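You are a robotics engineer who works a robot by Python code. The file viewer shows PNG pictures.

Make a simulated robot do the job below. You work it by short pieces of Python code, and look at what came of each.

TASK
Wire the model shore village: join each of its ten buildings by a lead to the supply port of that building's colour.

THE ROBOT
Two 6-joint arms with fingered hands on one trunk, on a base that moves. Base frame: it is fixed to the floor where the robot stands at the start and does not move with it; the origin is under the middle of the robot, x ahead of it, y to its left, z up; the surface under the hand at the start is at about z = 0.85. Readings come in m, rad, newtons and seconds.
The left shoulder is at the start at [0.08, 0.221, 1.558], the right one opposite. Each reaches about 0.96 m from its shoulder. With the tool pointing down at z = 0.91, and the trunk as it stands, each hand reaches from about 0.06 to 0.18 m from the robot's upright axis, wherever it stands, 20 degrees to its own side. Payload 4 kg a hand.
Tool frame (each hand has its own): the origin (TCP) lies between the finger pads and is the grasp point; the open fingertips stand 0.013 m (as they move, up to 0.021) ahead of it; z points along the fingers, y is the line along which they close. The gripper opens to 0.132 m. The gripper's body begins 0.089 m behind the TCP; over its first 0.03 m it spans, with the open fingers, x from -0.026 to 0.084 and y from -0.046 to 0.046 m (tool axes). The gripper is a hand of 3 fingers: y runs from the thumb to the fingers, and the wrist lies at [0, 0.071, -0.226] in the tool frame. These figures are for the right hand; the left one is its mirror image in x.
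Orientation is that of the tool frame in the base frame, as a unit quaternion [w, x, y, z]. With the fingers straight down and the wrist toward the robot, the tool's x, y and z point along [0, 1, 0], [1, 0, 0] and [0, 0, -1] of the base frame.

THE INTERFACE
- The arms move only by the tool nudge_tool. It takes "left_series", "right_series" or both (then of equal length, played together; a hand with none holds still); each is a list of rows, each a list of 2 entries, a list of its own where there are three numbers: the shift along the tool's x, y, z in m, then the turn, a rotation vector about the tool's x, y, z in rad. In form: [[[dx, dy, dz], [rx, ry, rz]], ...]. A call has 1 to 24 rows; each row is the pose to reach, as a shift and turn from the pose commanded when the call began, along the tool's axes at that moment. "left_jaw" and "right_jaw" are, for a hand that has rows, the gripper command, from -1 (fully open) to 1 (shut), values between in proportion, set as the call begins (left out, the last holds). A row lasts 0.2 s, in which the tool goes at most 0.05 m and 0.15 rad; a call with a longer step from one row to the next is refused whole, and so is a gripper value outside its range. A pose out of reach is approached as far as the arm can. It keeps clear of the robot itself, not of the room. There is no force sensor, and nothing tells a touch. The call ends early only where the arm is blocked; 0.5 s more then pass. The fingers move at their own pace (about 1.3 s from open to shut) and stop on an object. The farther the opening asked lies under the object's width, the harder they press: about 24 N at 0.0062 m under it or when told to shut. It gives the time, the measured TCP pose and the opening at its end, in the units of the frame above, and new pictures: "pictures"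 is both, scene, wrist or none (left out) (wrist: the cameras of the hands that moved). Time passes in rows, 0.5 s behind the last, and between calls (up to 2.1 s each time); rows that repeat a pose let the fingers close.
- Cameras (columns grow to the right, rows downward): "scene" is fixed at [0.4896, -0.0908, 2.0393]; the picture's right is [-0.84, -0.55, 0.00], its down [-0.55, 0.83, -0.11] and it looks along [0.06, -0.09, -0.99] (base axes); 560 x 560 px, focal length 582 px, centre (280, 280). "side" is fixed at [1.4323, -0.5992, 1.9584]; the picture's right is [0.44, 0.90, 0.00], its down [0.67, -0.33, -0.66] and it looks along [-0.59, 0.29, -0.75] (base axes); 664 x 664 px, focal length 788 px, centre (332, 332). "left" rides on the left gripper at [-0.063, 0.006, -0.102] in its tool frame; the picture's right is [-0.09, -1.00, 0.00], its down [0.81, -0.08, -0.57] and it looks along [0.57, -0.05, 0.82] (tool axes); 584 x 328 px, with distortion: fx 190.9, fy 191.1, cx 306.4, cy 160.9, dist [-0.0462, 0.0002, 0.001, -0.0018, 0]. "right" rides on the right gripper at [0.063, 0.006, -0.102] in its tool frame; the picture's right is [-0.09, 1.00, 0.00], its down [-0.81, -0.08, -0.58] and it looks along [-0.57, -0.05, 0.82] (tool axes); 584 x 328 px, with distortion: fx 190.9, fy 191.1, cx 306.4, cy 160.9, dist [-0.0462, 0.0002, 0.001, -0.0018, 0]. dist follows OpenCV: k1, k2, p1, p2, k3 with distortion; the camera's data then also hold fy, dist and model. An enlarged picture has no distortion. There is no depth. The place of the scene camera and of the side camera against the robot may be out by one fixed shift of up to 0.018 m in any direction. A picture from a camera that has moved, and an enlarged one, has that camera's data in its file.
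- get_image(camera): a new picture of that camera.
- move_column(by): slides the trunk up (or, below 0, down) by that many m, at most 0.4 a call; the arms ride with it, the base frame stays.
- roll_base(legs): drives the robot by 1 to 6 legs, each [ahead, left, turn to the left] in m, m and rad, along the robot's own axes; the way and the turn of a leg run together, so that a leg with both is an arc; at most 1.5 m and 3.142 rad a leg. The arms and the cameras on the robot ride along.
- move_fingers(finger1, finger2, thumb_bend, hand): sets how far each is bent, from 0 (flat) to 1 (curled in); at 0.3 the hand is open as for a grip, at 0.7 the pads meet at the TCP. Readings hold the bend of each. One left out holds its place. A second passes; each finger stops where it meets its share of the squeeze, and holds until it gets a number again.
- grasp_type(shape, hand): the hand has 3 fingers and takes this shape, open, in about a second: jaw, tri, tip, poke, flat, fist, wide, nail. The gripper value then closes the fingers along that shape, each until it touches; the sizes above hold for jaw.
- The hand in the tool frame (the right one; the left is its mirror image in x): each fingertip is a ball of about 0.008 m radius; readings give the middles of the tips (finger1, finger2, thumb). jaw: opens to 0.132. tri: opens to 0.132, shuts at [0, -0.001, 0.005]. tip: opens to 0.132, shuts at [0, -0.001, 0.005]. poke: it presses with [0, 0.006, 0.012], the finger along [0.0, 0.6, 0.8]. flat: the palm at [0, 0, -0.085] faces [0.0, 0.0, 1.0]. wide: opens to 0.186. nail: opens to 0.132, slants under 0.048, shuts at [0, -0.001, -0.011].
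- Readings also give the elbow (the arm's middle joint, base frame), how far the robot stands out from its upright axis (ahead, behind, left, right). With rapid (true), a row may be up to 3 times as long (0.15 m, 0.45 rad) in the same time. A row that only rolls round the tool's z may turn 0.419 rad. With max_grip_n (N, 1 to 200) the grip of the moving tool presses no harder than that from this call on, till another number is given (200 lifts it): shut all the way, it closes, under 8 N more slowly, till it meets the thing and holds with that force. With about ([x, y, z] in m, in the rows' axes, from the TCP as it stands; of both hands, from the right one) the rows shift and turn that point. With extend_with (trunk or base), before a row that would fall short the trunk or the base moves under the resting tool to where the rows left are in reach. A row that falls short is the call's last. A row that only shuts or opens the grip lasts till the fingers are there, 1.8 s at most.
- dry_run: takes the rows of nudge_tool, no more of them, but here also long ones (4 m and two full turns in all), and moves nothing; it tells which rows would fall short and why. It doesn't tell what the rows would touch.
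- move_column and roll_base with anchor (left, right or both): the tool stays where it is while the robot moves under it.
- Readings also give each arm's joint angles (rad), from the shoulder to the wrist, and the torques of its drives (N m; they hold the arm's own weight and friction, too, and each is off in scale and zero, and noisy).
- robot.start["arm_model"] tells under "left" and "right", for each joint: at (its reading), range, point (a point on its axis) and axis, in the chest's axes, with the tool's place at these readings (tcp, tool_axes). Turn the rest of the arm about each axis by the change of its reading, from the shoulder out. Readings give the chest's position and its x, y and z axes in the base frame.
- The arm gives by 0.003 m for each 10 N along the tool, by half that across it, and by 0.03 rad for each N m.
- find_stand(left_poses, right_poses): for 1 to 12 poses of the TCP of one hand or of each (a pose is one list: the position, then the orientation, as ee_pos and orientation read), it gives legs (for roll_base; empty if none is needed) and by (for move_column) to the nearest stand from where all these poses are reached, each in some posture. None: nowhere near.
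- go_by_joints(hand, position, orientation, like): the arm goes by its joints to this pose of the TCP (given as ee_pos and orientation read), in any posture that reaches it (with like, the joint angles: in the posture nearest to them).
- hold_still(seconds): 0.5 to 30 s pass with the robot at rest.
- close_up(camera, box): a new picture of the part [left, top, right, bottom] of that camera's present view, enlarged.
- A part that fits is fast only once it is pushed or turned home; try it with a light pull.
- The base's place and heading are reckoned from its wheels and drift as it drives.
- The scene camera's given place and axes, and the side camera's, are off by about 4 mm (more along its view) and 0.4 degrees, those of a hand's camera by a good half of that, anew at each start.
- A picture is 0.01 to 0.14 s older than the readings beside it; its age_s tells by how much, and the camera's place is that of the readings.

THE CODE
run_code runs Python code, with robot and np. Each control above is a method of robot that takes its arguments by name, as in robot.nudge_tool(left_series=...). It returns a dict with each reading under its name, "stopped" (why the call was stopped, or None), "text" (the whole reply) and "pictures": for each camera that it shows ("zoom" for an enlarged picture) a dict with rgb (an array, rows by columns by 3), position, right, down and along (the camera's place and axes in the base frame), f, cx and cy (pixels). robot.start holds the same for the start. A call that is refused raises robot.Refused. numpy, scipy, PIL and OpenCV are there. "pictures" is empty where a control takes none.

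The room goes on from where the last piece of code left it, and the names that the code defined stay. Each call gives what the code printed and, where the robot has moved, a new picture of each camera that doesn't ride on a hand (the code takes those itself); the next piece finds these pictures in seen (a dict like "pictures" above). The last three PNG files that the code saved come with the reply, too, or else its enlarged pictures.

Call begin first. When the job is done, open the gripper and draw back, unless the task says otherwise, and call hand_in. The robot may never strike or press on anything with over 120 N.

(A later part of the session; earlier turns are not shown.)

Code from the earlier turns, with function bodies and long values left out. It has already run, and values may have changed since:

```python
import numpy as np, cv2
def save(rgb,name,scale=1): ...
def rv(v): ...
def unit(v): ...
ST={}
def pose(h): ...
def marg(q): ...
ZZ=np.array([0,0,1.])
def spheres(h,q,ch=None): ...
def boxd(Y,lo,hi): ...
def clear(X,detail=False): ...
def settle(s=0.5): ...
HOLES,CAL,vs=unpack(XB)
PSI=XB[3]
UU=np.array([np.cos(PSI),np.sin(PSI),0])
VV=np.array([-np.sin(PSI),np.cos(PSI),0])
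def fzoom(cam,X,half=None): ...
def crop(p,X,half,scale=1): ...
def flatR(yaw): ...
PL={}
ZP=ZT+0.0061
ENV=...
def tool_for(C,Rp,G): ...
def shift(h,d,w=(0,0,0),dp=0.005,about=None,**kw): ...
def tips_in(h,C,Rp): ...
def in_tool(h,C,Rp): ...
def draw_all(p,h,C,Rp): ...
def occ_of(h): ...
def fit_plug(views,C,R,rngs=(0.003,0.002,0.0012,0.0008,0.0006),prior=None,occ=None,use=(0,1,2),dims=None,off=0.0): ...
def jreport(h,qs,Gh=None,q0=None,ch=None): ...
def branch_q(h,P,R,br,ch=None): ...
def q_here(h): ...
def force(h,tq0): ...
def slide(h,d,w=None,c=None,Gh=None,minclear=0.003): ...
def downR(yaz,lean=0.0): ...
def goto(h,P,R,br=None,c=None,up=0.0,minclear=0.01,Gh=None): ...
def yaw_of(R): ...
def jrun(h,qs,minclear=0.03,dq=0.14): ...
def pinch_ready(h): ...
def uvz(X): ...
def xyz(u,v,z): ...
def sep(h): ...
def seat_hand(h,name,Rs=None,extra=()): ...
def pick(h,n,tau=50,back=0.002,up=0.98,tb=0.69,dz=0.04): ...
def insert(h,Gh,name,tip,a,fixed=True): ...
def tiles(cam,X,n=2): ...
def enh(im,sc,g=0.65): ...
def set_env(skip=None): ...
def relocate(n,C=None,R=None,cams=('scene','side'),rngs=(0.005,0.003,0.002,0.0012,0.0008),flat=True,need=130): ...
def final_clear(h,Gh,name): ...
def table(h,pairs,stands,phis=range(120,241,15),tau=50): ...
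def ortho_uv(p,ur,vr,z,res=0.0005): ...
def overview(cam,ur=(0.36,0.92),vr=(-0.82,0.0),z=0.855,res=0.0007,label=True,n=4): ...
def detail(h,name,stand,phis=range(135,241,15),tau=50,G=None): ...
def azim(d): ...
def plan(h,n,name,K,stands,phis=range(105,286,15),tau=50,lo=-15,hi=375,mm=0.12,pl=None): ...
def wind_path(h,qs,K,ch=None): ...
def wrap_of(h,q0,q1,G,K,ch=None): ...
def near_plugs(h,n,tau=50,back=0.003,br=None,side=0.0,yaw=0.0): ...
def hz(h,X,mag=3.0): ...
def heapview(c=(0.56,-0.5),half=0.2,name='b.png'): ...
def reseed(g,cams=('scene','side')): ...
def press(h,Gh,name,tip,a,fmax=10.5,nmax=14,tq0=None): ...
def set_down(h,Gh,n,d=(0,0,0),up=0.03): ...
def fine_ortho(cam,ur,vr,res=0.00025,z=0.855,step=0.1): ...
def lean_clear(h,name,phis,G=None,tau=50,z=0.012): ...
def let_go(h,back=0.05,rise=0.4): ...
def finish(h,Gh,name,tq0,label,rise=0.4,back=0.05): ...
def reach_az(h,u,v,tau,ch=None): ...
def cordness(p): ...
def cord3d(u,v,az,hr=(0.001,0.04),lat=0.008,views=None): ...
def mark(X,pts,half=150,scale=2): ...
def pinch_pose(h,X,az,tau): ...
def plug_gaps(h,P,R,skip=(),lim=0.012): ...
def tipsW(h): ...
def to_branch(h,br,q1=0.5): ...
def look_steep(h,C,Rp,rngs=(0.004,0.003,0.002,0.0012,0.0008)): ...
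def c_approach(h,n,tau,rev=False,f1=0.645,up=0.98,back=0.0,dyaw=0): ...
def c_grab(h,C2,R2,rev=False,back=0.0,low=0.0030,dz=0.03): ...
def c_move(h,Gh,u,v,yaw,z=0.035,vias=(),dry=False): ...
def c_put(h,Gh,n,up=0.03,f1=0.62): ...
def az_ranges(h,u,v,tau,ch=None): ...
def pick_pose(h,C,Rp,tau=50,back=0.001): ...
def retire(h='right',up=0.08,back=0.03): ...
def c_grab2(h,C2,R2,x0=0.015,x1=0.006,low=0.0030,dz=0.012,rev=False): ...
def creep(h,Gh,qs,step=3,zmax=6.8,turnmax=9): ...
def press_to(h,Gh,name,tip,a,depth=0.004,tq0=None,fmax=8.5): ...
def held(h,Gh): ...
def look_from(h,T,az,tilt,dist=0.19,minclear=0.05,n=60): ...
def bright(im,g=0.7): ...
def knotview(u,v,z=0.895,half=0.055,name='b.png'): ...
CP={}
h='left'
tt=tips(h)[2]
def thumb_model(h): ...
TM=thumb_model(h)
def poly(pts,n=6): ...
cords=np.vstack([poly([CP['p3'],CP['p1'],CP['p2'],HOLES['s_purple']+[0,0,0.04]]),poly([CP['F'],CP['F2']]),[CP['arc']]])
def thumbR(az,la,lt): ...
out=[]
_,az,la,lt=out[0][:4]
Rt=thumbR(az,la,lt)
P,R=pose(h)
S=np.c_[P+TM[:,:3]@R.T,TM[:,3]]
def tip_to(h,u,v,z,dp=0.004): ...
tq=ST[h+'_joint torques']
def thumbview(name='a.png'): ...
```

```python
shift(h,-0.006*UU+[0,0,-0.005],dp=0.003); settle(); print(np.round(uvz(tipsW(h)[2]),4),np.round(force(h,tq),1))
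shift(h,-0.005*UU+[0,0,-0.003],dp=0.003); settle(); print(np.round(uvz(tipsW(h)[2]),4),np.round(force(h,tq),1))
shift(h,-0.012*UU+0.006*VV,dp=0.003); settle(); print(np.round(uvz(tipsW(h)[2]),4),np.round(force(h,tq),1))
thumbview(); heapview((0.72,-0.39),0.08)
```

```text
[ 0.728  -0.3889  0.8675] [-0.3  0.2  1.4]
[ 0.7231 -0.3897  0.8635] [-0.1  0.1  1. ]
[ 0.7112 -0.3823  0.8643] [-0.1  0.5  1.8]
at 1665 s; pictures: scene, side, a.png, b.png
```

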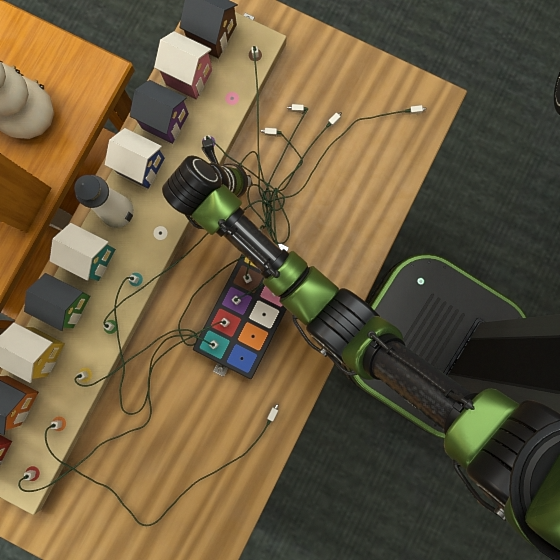

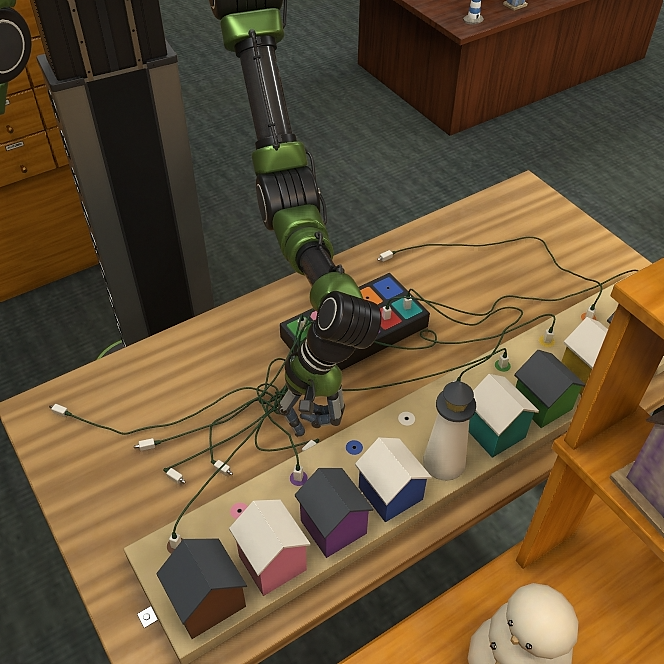

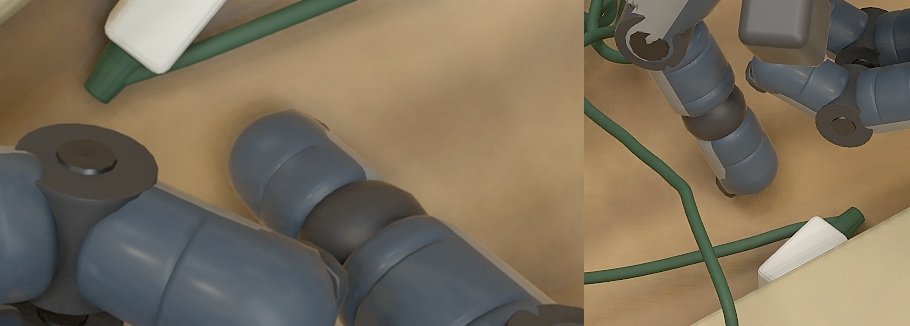

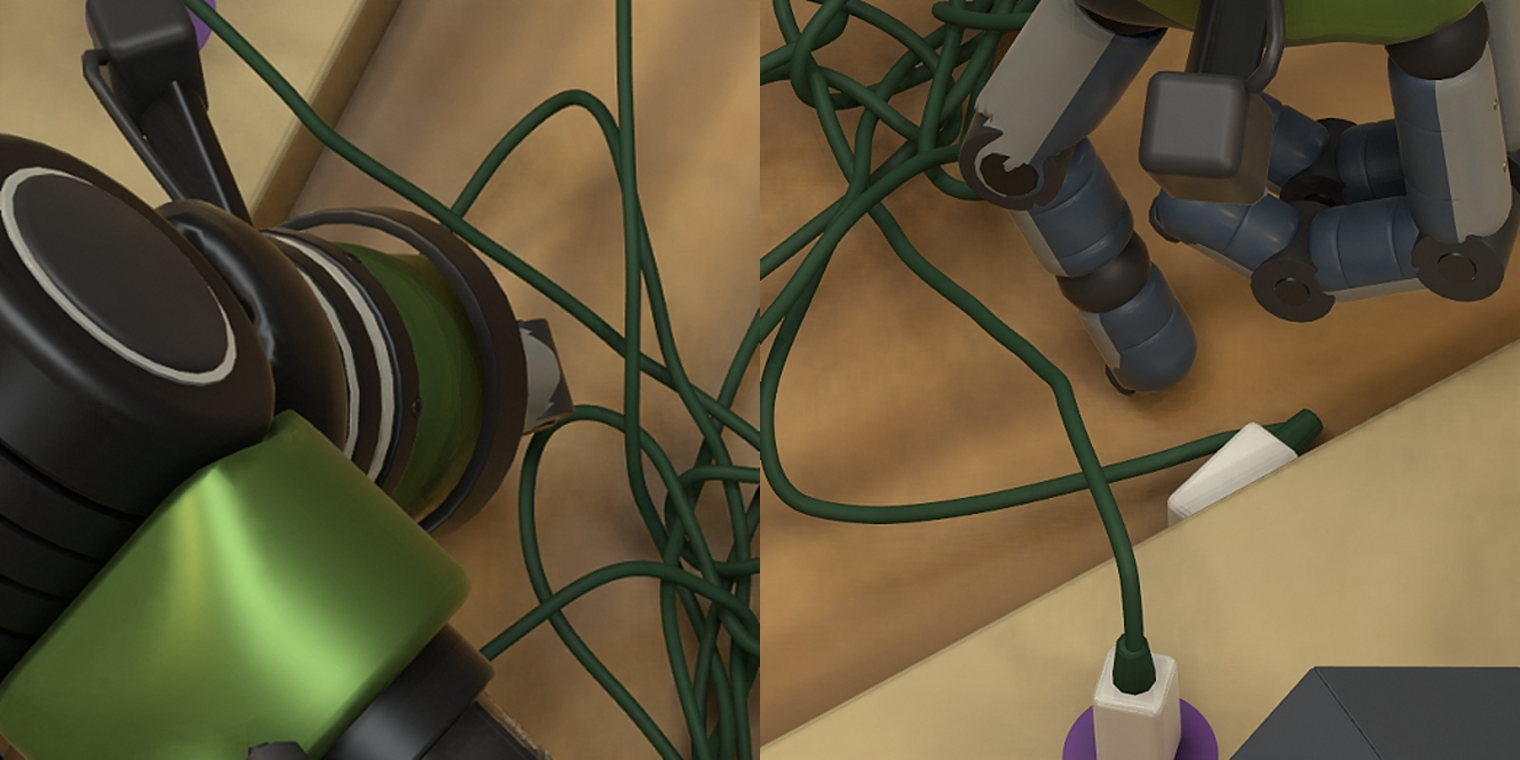

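```python
shift(h,np.array([0,0,0.04])+0.012*UU,dp=0.008); settle()
C,Rp=PL['A2']; C=xyz(0.744,-0.385,ZP); Rp=flatR(np.radians(-75)+PSI)
z=hz(h,C,4); s=crop(fzoom('side',C),C,163,1)
pr=lambda c,r: np.r_[r[2,0]/0.02,r[2,1]/0.05,(c[2]-ZP)/0.0005]
C,Rp,inf=fit_plug([z,s],C,Rp,(0.005,0.004,0.003,0.002,0.0012,0.0008),prior=pr,off=0.001)
print(np.round(uvz(C),4),np.degrees(yaw_of(Rp)-PSI),inf['per'],inf['O'])
save(np.hstack([bright(draw_all(z,h,C,Rp)[:326]),draw_all(s,h,C+inf['O'],Rp)[:326]]),'a.png')
```

```text
[ 0.7445 -0.3838  0.858 ] -75.5234622496902 {0: (96, 185), 1: (77, 113)} [-0.0008 -0.0007 -0.0007]
at 1668 s; pictures: scene, side, a.png
```

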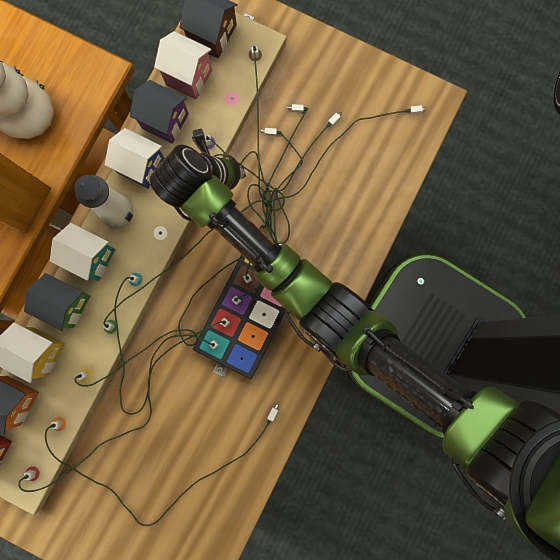

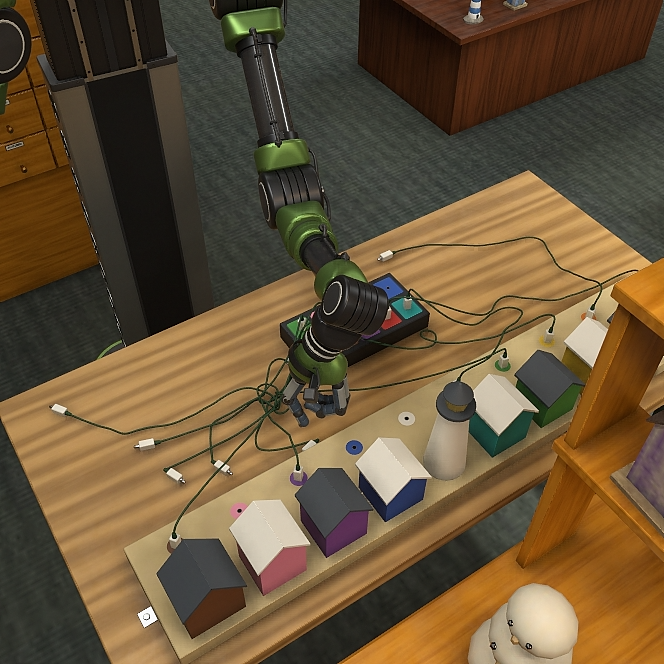

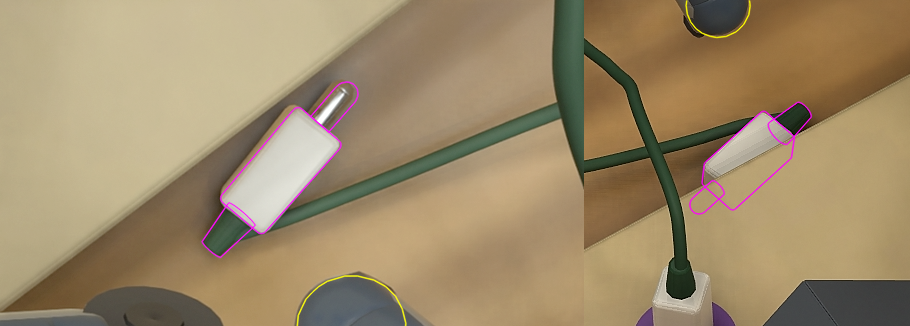

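```python
print(tip_to(h,0.7458,-0.385,0.885,0.006)); print(tip_to(h,0.7458,-0.385,0.877)); tq=ST[h+'_joint torques']
for k in range(7):
    shift(h,[0,0,-0.0015]); settle(); F=force(h,tq); print(np.round(uvz(tipsW(h)[2]),4),np.round(F,1))
    if F[2]>2.6: break
thumbview('b.png')
d=np.cos(np.radians(122))*UU+np.sin(np.radians(122))*VV
shift(h,0.014*d,dp=0.003); settle(); print(np.round(uvz(tipsW(h)[2]),4),np.round(force(h,tq),1))
thumbview()
```

```text
[ 0.7471 -0.386   0.887 ]
[ 0.7431 -0.3859  0.8771]
[ 0.7447 -0.386   0.8754] [ 0.4 -0.  -0.1]
[ 0.7445 -0.387   0.8728] [-0.7 -0.3  1. ]
[ 0.7441 -0.387   0.8735] [ 0.1 -0.2  4.8]
[ 0.7364 -0.3758  0.8703] [-0.1 -0.2  0.5]
at 1676 s; pictures: scene, side, b.png, a.png
```

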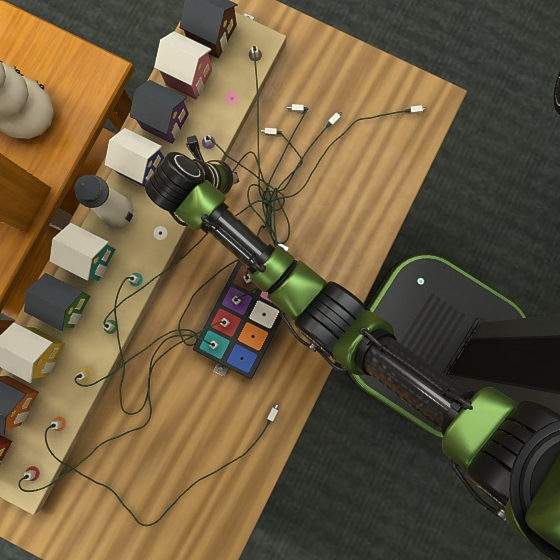

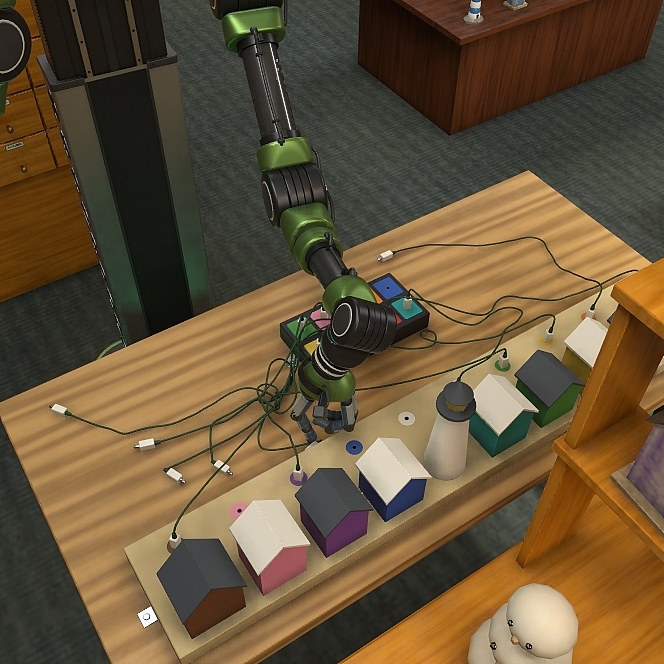

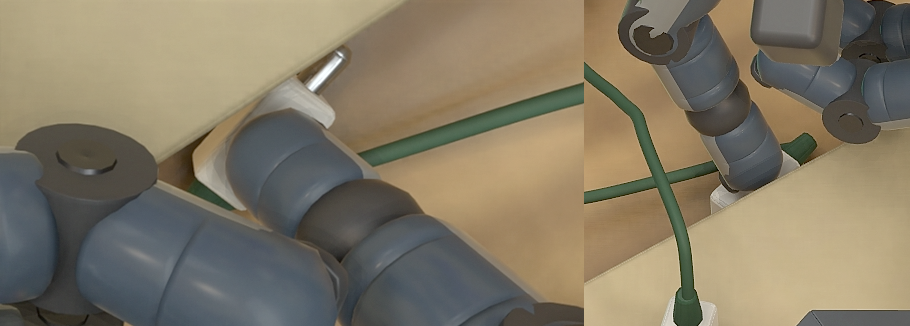

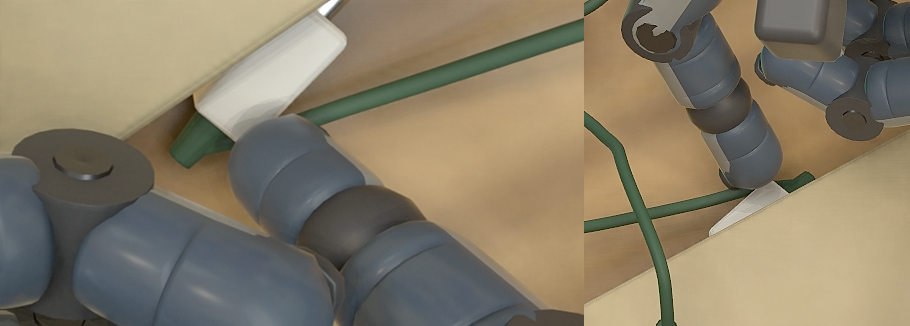

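```python
shift(h,np.array([0,0,0.035])-0.012*UU-0.006*VV,dp=0.008); settle()
def fitA2(u,v,yaw):
    C=xyz(u,v,ZP); Rp=flatR(np.radians(yaw)+PSI)
    z=hz(h,C,4); s=crop(fzoom('side',C),C,163,1)
    pr=lambda c,r: np.r_[r[2,0]/0.02,r[2,1]/0.1,(c[2]-ZP-0.0005)/0.0005]
    C,Rp,inf=fit_plug([z],C,Rp,(0.005,0.004,0.003,0.002,0.0012,0.0008),prior=pr,occ=occ_of(h))
    print(np.round(uvz(C),4),np.degrees(yaw_of(Rp)-PSI),np.round(Rp[2],2),inf['per'])
    save(np.hstack([bright(draw_all(z,h,C,Rp)[:326]),draw_all(s,h,C,Rp)[:326]]),'a.png'); return C,Rp
C,Rp=fitA2(0.747,-0.385,-78)
```

```text
[ 0.7486 -0.3809  0.8586] -76.11723002450582 [-0.01 -0.07  1.  ] {0: (104, 187)}
at 1678 s; pictures: scene, side, a.png
```

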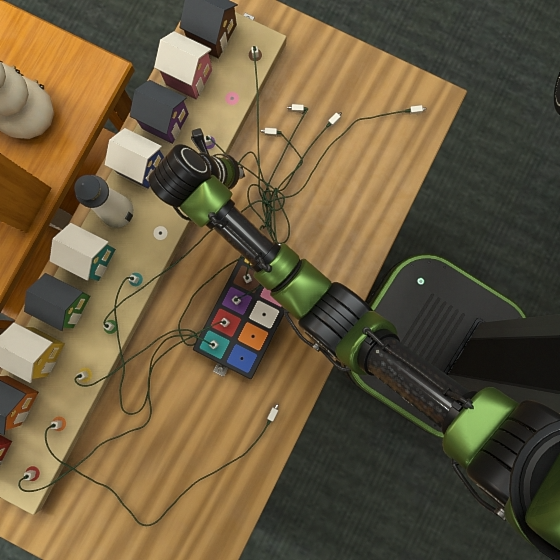

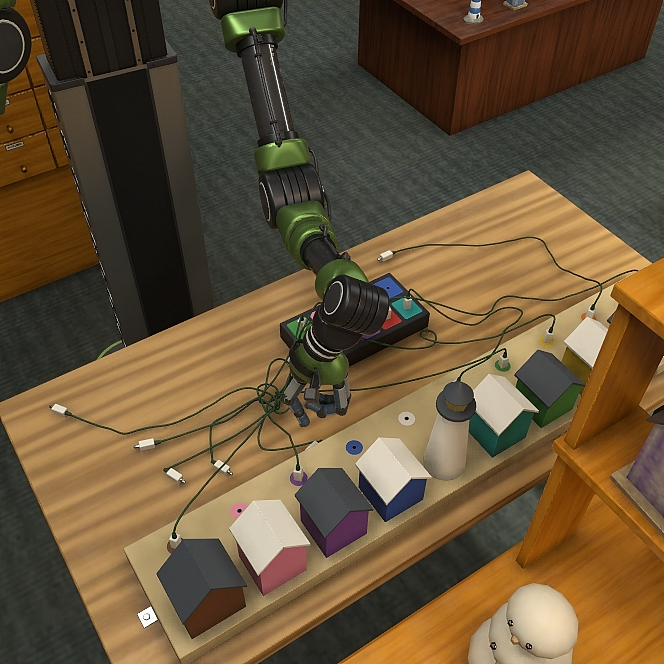

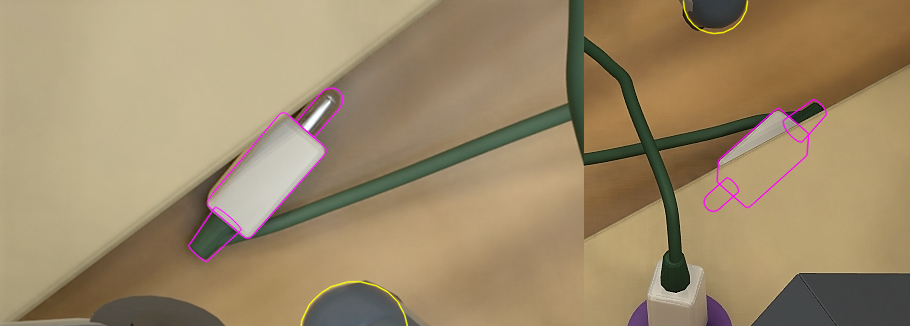

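```python
PL['A2']=(np.r_[C[:2],ZP],flatR(yaw_of(Rp)))
K=xyz(0.65,-0.39,0.91)
stands=[None,(0.09,-0.25,-0.21),(0.09,-0.45,-0.21),(0.09,-0.345,-0.3),(0.09,-0.2,-0.27)]
for yaw in(45,70,95):
    print('yaw',yaw); plan('right','A2','s_white',K,stands,phis=range(135,256,15),lo=-260,hi=260,tau=47,pl=(xyz(0.785,-0.28,0.8912),flatR(np.radians(yaw)+PSI)))
for tau in(0,10,20): print(tau,az_ranges('right',0.73,-0.355,tau,None),az_ranges('left',0.73,-0.355,tau,None))
```

```text
yaw 45
== right A2 s_white
    None  | A m0.68 180:-213 195:-204 210:-193 225:-183
    (0.09, -0.25, -0.21)  | A m0.90 135:122 165:-222 180:-213 195:-204 210:-193 225:-183 | B m0.18 135:122 150:130
    (0.09, -0.345, -0.3)  | A m0.70 165:-222 180:-213 195:-204 210:-193 225:-183 240:-172 | B m0.25 150:130
    (0.09, -0.2, -0.27)  | A m0.77 150:-230 165:-222 180:-213 195:-204 210:-193 225:-183 240:-172 | B m0.08 135:122
yaw 70
== right A2 s_white
    None  | A m0.62 180:-213 195:-204 210:-193 225:-183
    (0.09, -0.25, -0.21)  | A m0.82 135:122 165:-222 180:-213 195:-204 210:-193 225:-183
    (0.09, -0.345, -0.3)  | A m0.84 165:-222 180:-213 195:-204 210:-193 225:-183 240:-172
    (0.09, -0.2, -0.27)  | A m0.88 150:-230 165:-222 180:-213 195:-204 210:-193 225:-183 240:-172
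yaw 95
== right A2 s_white
    None  | A m0.30 180:-213 195:-204 210:-193 225:-183 | B m0.10 195:156 210:167 225:177
    (0.09, -0.25, -0.21)  | A m0.43 135:122 165:-222 180:-213 195:-204 210:-193 225:-183 | B m0.19 180:147 195:156 210:167 225:177
    (0.09, -0.345, -0.3)  | A m0.59 165:-222 180:-213 195:-204 210:-193 225:-183 240:-172
    (0.09, -0.2, -0.27)  | A m0.44 150:-230 165:-222 180:-213 195:-204 210:-193 225:-183 240:-172 | B m0.20 180:147 195:156 210:167 225:177 240:188
0 A[[60, 125], [150, 220]] B[[60, 105], [165, 220]] A[[-90, -20], [115, 210], [235, 295]] B[[-90, -20], [115, 190], [255, 295]]
10 A[[25, 120], [150, 185]] B[[25, 90], [155, 185]] A[[-90, -20], [120, 210], [240, 295]] B[[-85, -20], [120, 200], [275, 295]]
20 A[[0, 120], [145, 155]] B[[0, 75], [140, 155]] A[[-90, -10], [190, 210], [240, 295]] B[[-70, -10], [190, 215], [290, 295]]
at 1678 s; pictures: none, as the robot has not moved
```

```python
print(tip_to(h,0.7445,-0.390,0.890,0.005)); print(tip_to(h,0.7440,-0.396,0.877)); tq=ST[h+'_joint torques']
print(tip_to(h,0.7420,-0.404,0.870,0.003),np.round(force(h,tq),1))
print(tip_to(h,0.7415,-0.404,0.8645,0.003),np.round(force(h,tq),1))
thumbview()
```

```text
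[ 0.7453 -0.3895  0.8915]
[ 0.7442 -0.3965  0.8772]
[ 0.742  -0.4042  0.8694] [ 0.1  0.1 -0.4]
[ 0.7409 -0.4045  0.8648] [0.1 0.2 0.8]
at 1685 s; pictures: scene, side, a.png
```

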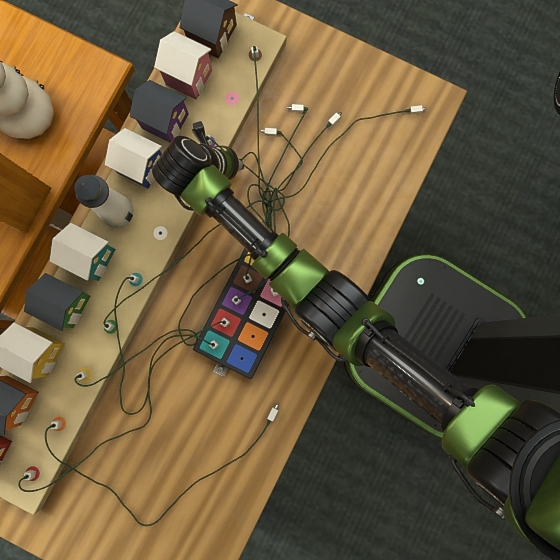

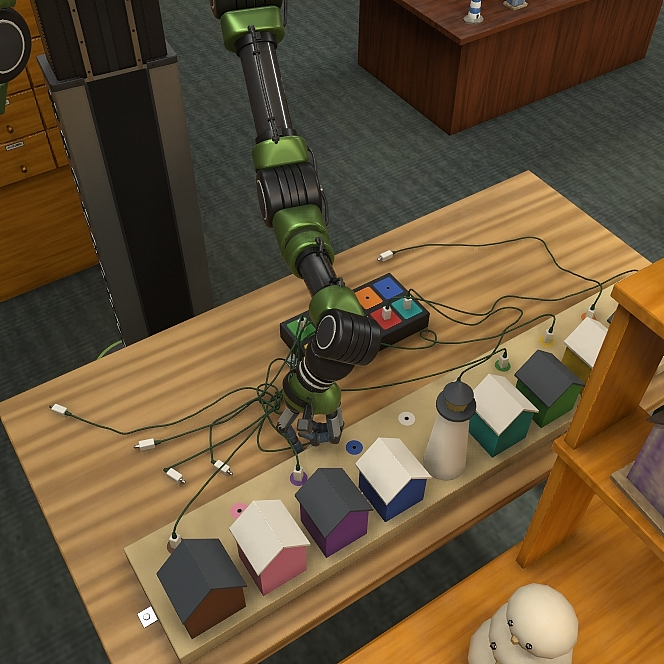

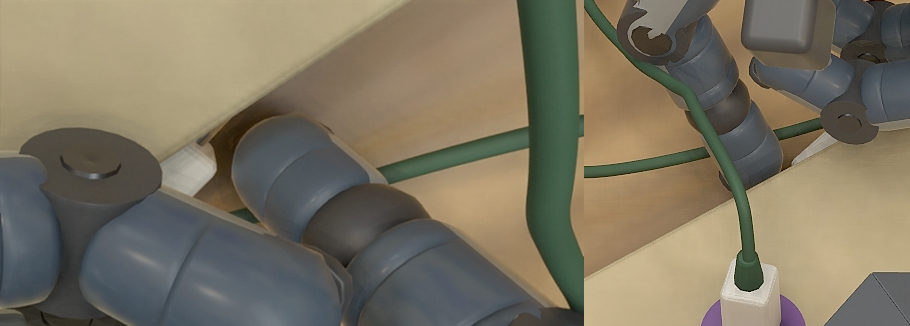

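```python
shift(h,-0.005*UU+0.001*VV,dp=0.003); settle(); tq=ST[h+'_joint torques']
for k in range(5):
    shift(h,[0,0,-0.001]); settle(); F=force(h,tq); print(np.round(uvz(tipsW(h)[2]),4),np.round(F,1))
    if F[2]>2.0 or tipsW(h)[2][2]<0.8608: break
if F[2]>2.0: shift(h,[0,0,0.0008]); settle()
shift(h,-0.012*UU+0.008*VV,dp=0.003); settle(); print(np.round(uvz(tipsW(h)[2]),4),np.round(force(h,tq),1))
shift(h,-0.010*UU+0.016*VV,dp=0.003); settle(); print(np.round(uvz(tipsW(h)[2]),4),np.round(force(h,tq),1))
thumbview(); heapview((0.72,-0.39),0.08)
```

```text
[ 0.736  -0.4016  0.8637] [0.2 0.6 0.9]
[ 0.7362 -0.4024  0.8637] [-0.   0.1  0.6]
[ 0.7365 -0.4024  0.8626] [-0.7  0.2  1.2]
[ 0.7363 -0.4017  0.8612] [0.  0.2 0.4]
[ 0.7358 -0.4023  0.8619] [-0.2  0.6  1.8]
[ 0.7244 -0.3937  0.8621] [-0.3  0.5  1.8]
[ 0.7132 -0.3787  0.8615] [-0.2  0.5  2.6]
at 1696 s; pictures: scene, side, a.png, b.png
```

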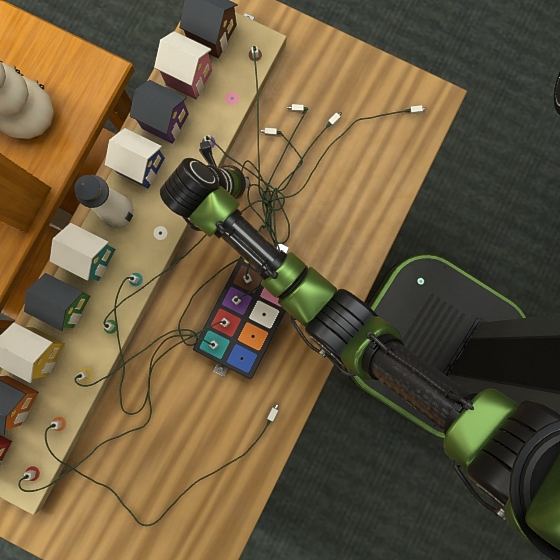

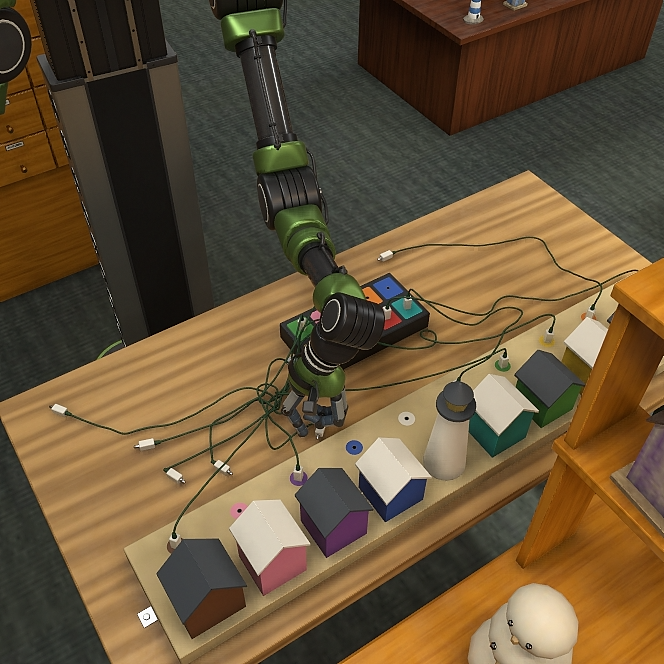

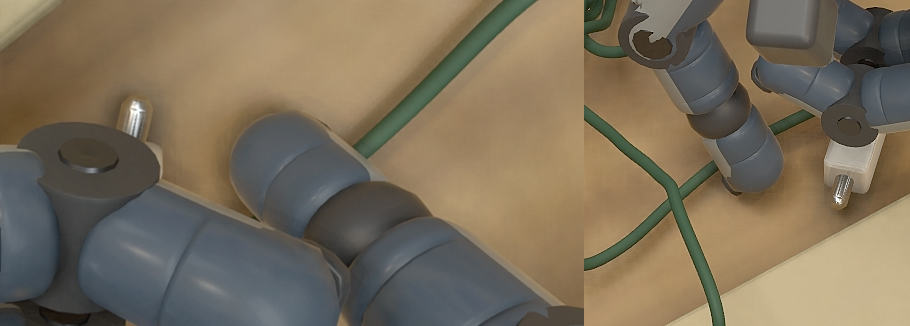

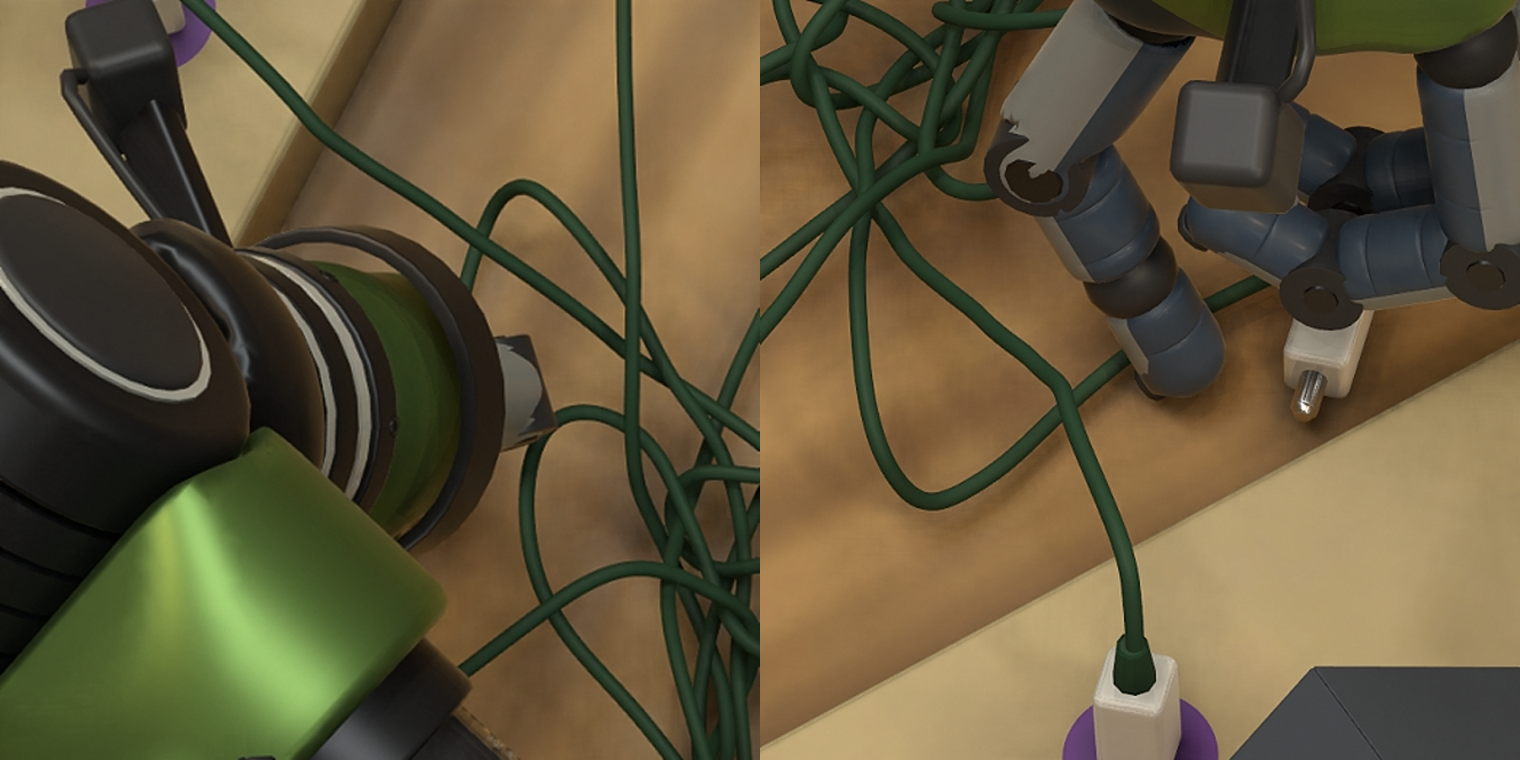

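```python
shift(h,0.008*UU-0.003*VV+[0,0,0.004],dp=0.004); shift(h,np.array([0,0,0.04])+0.004*UU,dp=0.008); slide(h,np.array([0,0,0.10])); settle()
q=q_here(h).copy(); q[0]+=0.45; rep=jreport(h,[q],q0=q_here(h)); print(rep['clear'],rep['track'][-1])
slide(h,-0.08*UU); q=q_here(h).copy(); q[0]+=0.45; jrun(h,[q]); settle(); pinch_ready(h)
save(fine_ortho('scene',(0.54,0.82),(-0.62,-0.20),res=0.0003),'a.png'); heapview((0.70,-0.37),0.1)
```

```text
(0.043, 'houses', np.int64(5)) [0.784, -0.067, 1.017]
at 1710 s; pictures: scene, side, a.png, b.png
```

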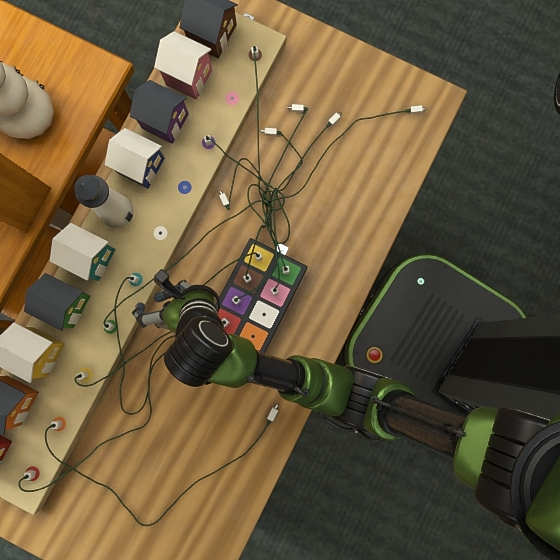

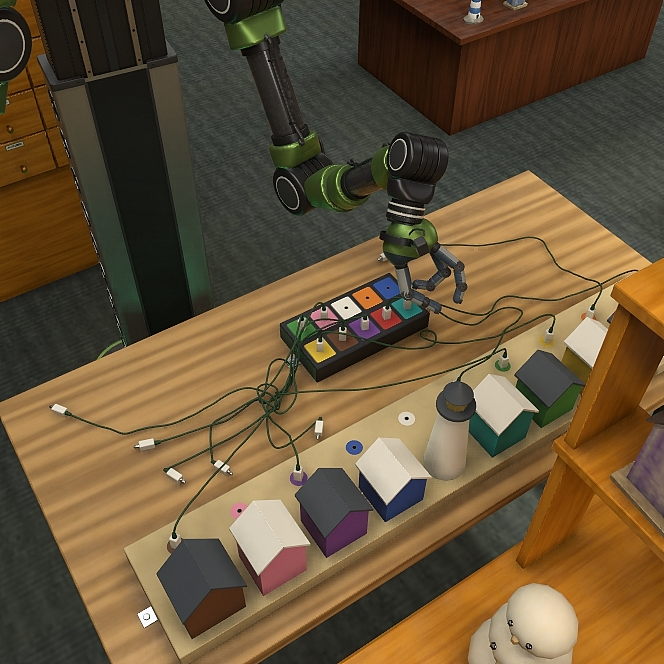

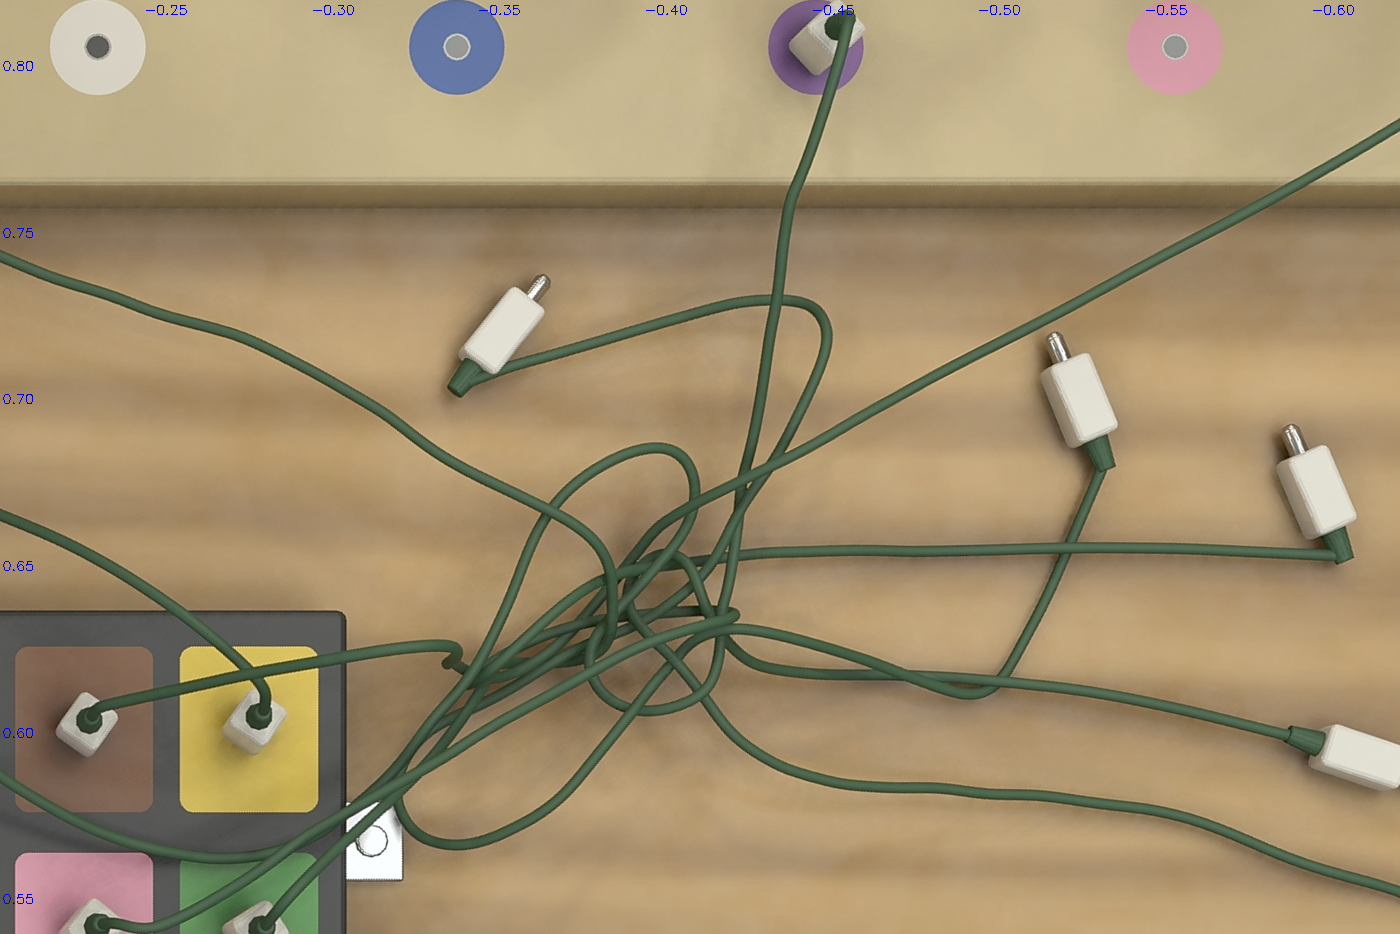

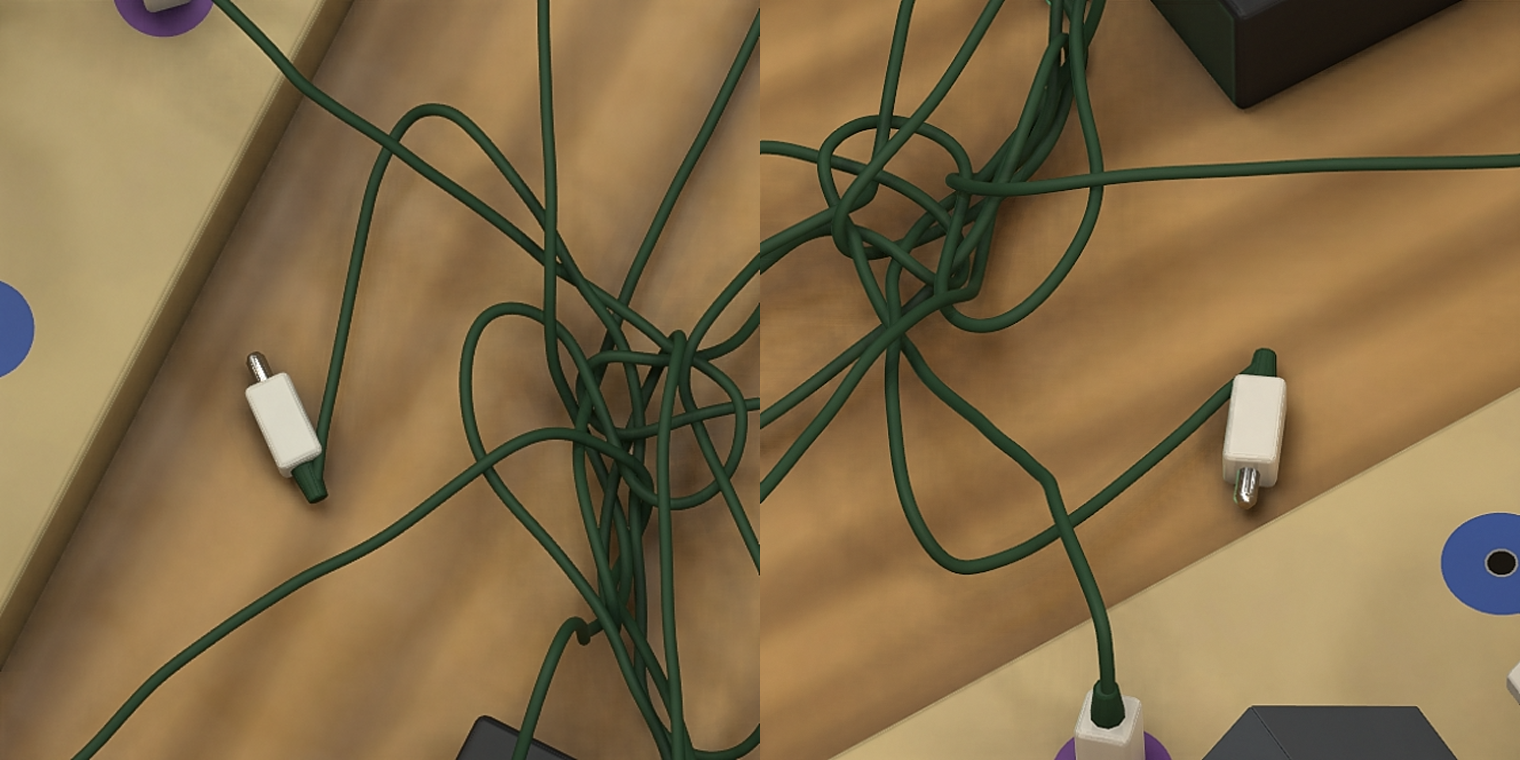

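```python
reseed({'A2':(0.72,-0.351,-39)})
for tau in(-25,-15,0):
    Rf=flatR(yaw_of(PL['A2'][1])+np.pi+np.radians(18)); P,R=pick_pose(h,PL['A2'][0],Rf,tau,0.004); q=branch_q(h,P,R,'A'); S=spheres(h,q)
    print(tau,np.round(q,2),round(marg(q),2),'board',np.round((boxd(uvz(S[:16,:3]),*ENV['board'])-S[:16,3]).min(),4),'env',np.round(clear(S)[13:].min(),3),'cords',np.round((np.linalg.norm(S[:,None,:3]-cords[None],axis=2).min(1)-S[:,3])[:14],3))
    G=in_tool(h,*PL['A2']); G=(R.T@(PL['A2'][0]-P),R.T@flatR(yaw_of(PL['A2'][1])+np.radians(18)))
    for (u,v,z_,y) in[(0.775,-0.19,0.93,25),(0.785,-0.28,0.8912,25),(0.785,-0.28,0.8912,35)]:
        q=branch_q(h,*tool_for(xyz(u,v,z_),flatR(np.radians(y)+PSI),G),'A')
        print('    ',u,v,y,None if q is None else (np.round(q,2),round(marg(q),2),np.round(clear(spheres(h,q))[13:].min(),3)))
```

```text
A2 uvz [ 0.7196 -0.3499  0.857 ] yaw(uv) -39.0 pitch,roll [-0.3  2.7] {0: (141, 195), 1: (160, 190)}
-25 [-0.11  0.29  1.54  0.77 -1.24  1.69] 0.77 board 0.0217 env 0.049 cords [ 0.049  0.034  0.013  0.02   0.039  0.057  0.036  0.005  0.007  0.029  0.021  0.003 -0.002  0.028]
     0.775 -0.19 25 (array([ 0.02,  0.34,  1.68,  0.24, -1.09,  2.4 ]), 0.6, np.float64(0.076))
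     0.785 -0.28 25 (array([-0.16,  0.38,  1.5 ,  0.08, -0.92,  2.56]), 0.44, np.float64(0.056))
     0.785 -0.28 35 (array([-0.2 ,  0.41,  1.46, -0.14, -0.92,  2.83]), 0.18, np.float64(0.061))
-15 [-0.12  0.4   1.44  0.71 -1.37  1.82] 0.64 board 0.0218 env 0.067 cords [0.05  0.037 0.012 0.021 0.041 0.057 0.036 0.009 0.018 0.039 0.022 0.003 0.008 0.038]
     0.775 -0.19 25 (array([ 0.05,  0.44,  1.59,  0.31, -1.24,  2.45]), 0.55, np.float64(0.062))
     0.785 -0.28 25 (array([-0.12,  0.47,  1.42,  0.19, -1.07,  2.58]), 0.42, np.float64(0.037))
     0.785 -0.28 35 (array([-0.15,  0.48,  1.41,  0.02, -1.04,  2.81]), 0.2, np.float64(0.044))
0 [-0.13  0.57  1.2   0.66 -1.52  1.95] 0.49 board 0.0193 env 0.043 cords [0.05  0.039 0.01  0.016 0.038 0.056 0.038 0.02  0.034 0.055 0.026 0.011 0.025 0.05 ]
     0.775 -0.19 25 (array([ 0.1 ,  0.59,  1.39,  0.42, -1.41,  2.53]), 0.47, np.float64(0.038))
     0.785 -0.28 25 (array([-0.05,  0.62,  1.23,  0.35, -1.23,  2.61]), 0.39, np.float64(0.006))
     0.785 -0.28 35 (array([-0.07,  0.6 ,  1.25,  0.22, -1.19,  2.81]), 0.19, np.float64(0.016))
at 1710 s; pictures: 4034_zoom.png, 4035_zoom.png, 4036_zoom.png
```

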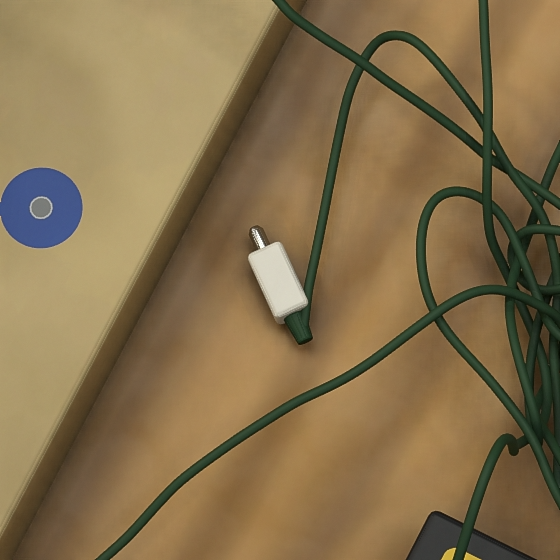

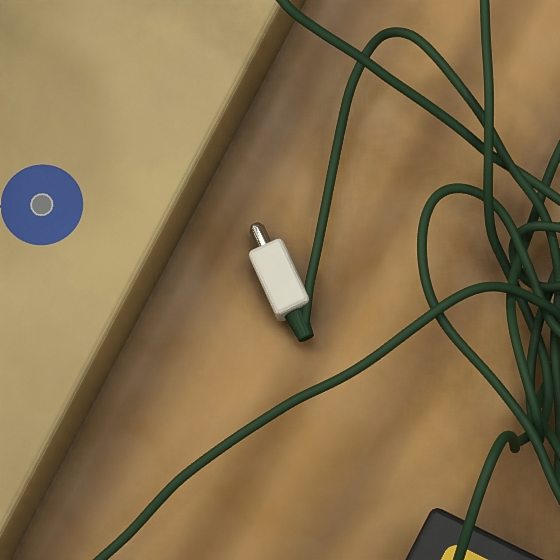

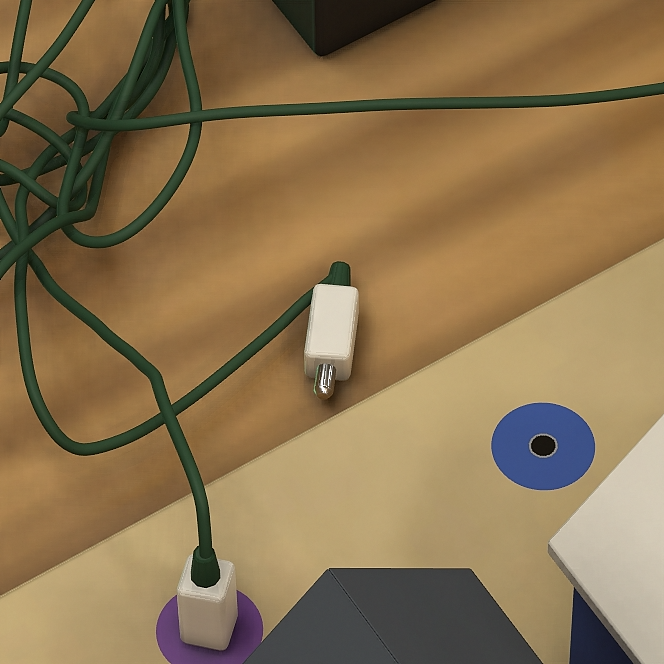

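```python
C2_,R2_,im=c_approach(h,'A2',-15,rev=True,up=1.02,back=0.004,dyaw=15,f1=0.635)
T=tipsW(h); e=C2_+0.0045*flatR(yaw_of(R2_))[:,0]-(T[0]+T[2])/2; e[2]=0; print(np.round(e*1000,1))
shift(h,e,dp=0.003); settle(); tq=ST[h+'_joint torques']; T=tipsW(h); shift(h,[0,0,ZP+0.0034-T[[0,2],2].min()],dp=0.004); settle(); print(np.round(force(h,tq),1),np.round(uvz(tipsW(h)),4))
C2_,R2_,inf=look_steep(h,C2_,R2_,(0.003,0.002,0.0012,0.0008)); print('  down',np.round(tips_in(h,C2_,R2_)[[0,2]]*1000,1),inf['per'])
save(bright(np.hstack([im,draw_all(inf['z'],h,C2_,R2_)])),'a.png')
```

```text
gaps {}
approach: fit-map [0.1 0.6 1.5] [-2.1 -1.   0.7] {0: (149, 191)} tips [[ -3.4  19.2  16.5]
 [  6.9 -11.8  19.2]]
[ 1.  -4.5  0. ]
[-0.1 -0.3  0.1] [[ 0.7299 -0.337   0.8615]
 [ 0.6955 -0.3738  0.9074]
 [ 0.7185 -0.3676  0.8638]]
  down [[ -0.1  15.6   1.9]
 [ 10.  -15.4   4.8]] {0: (141, 184)}
at 1721 s; pictures: scene, side, a.png
```

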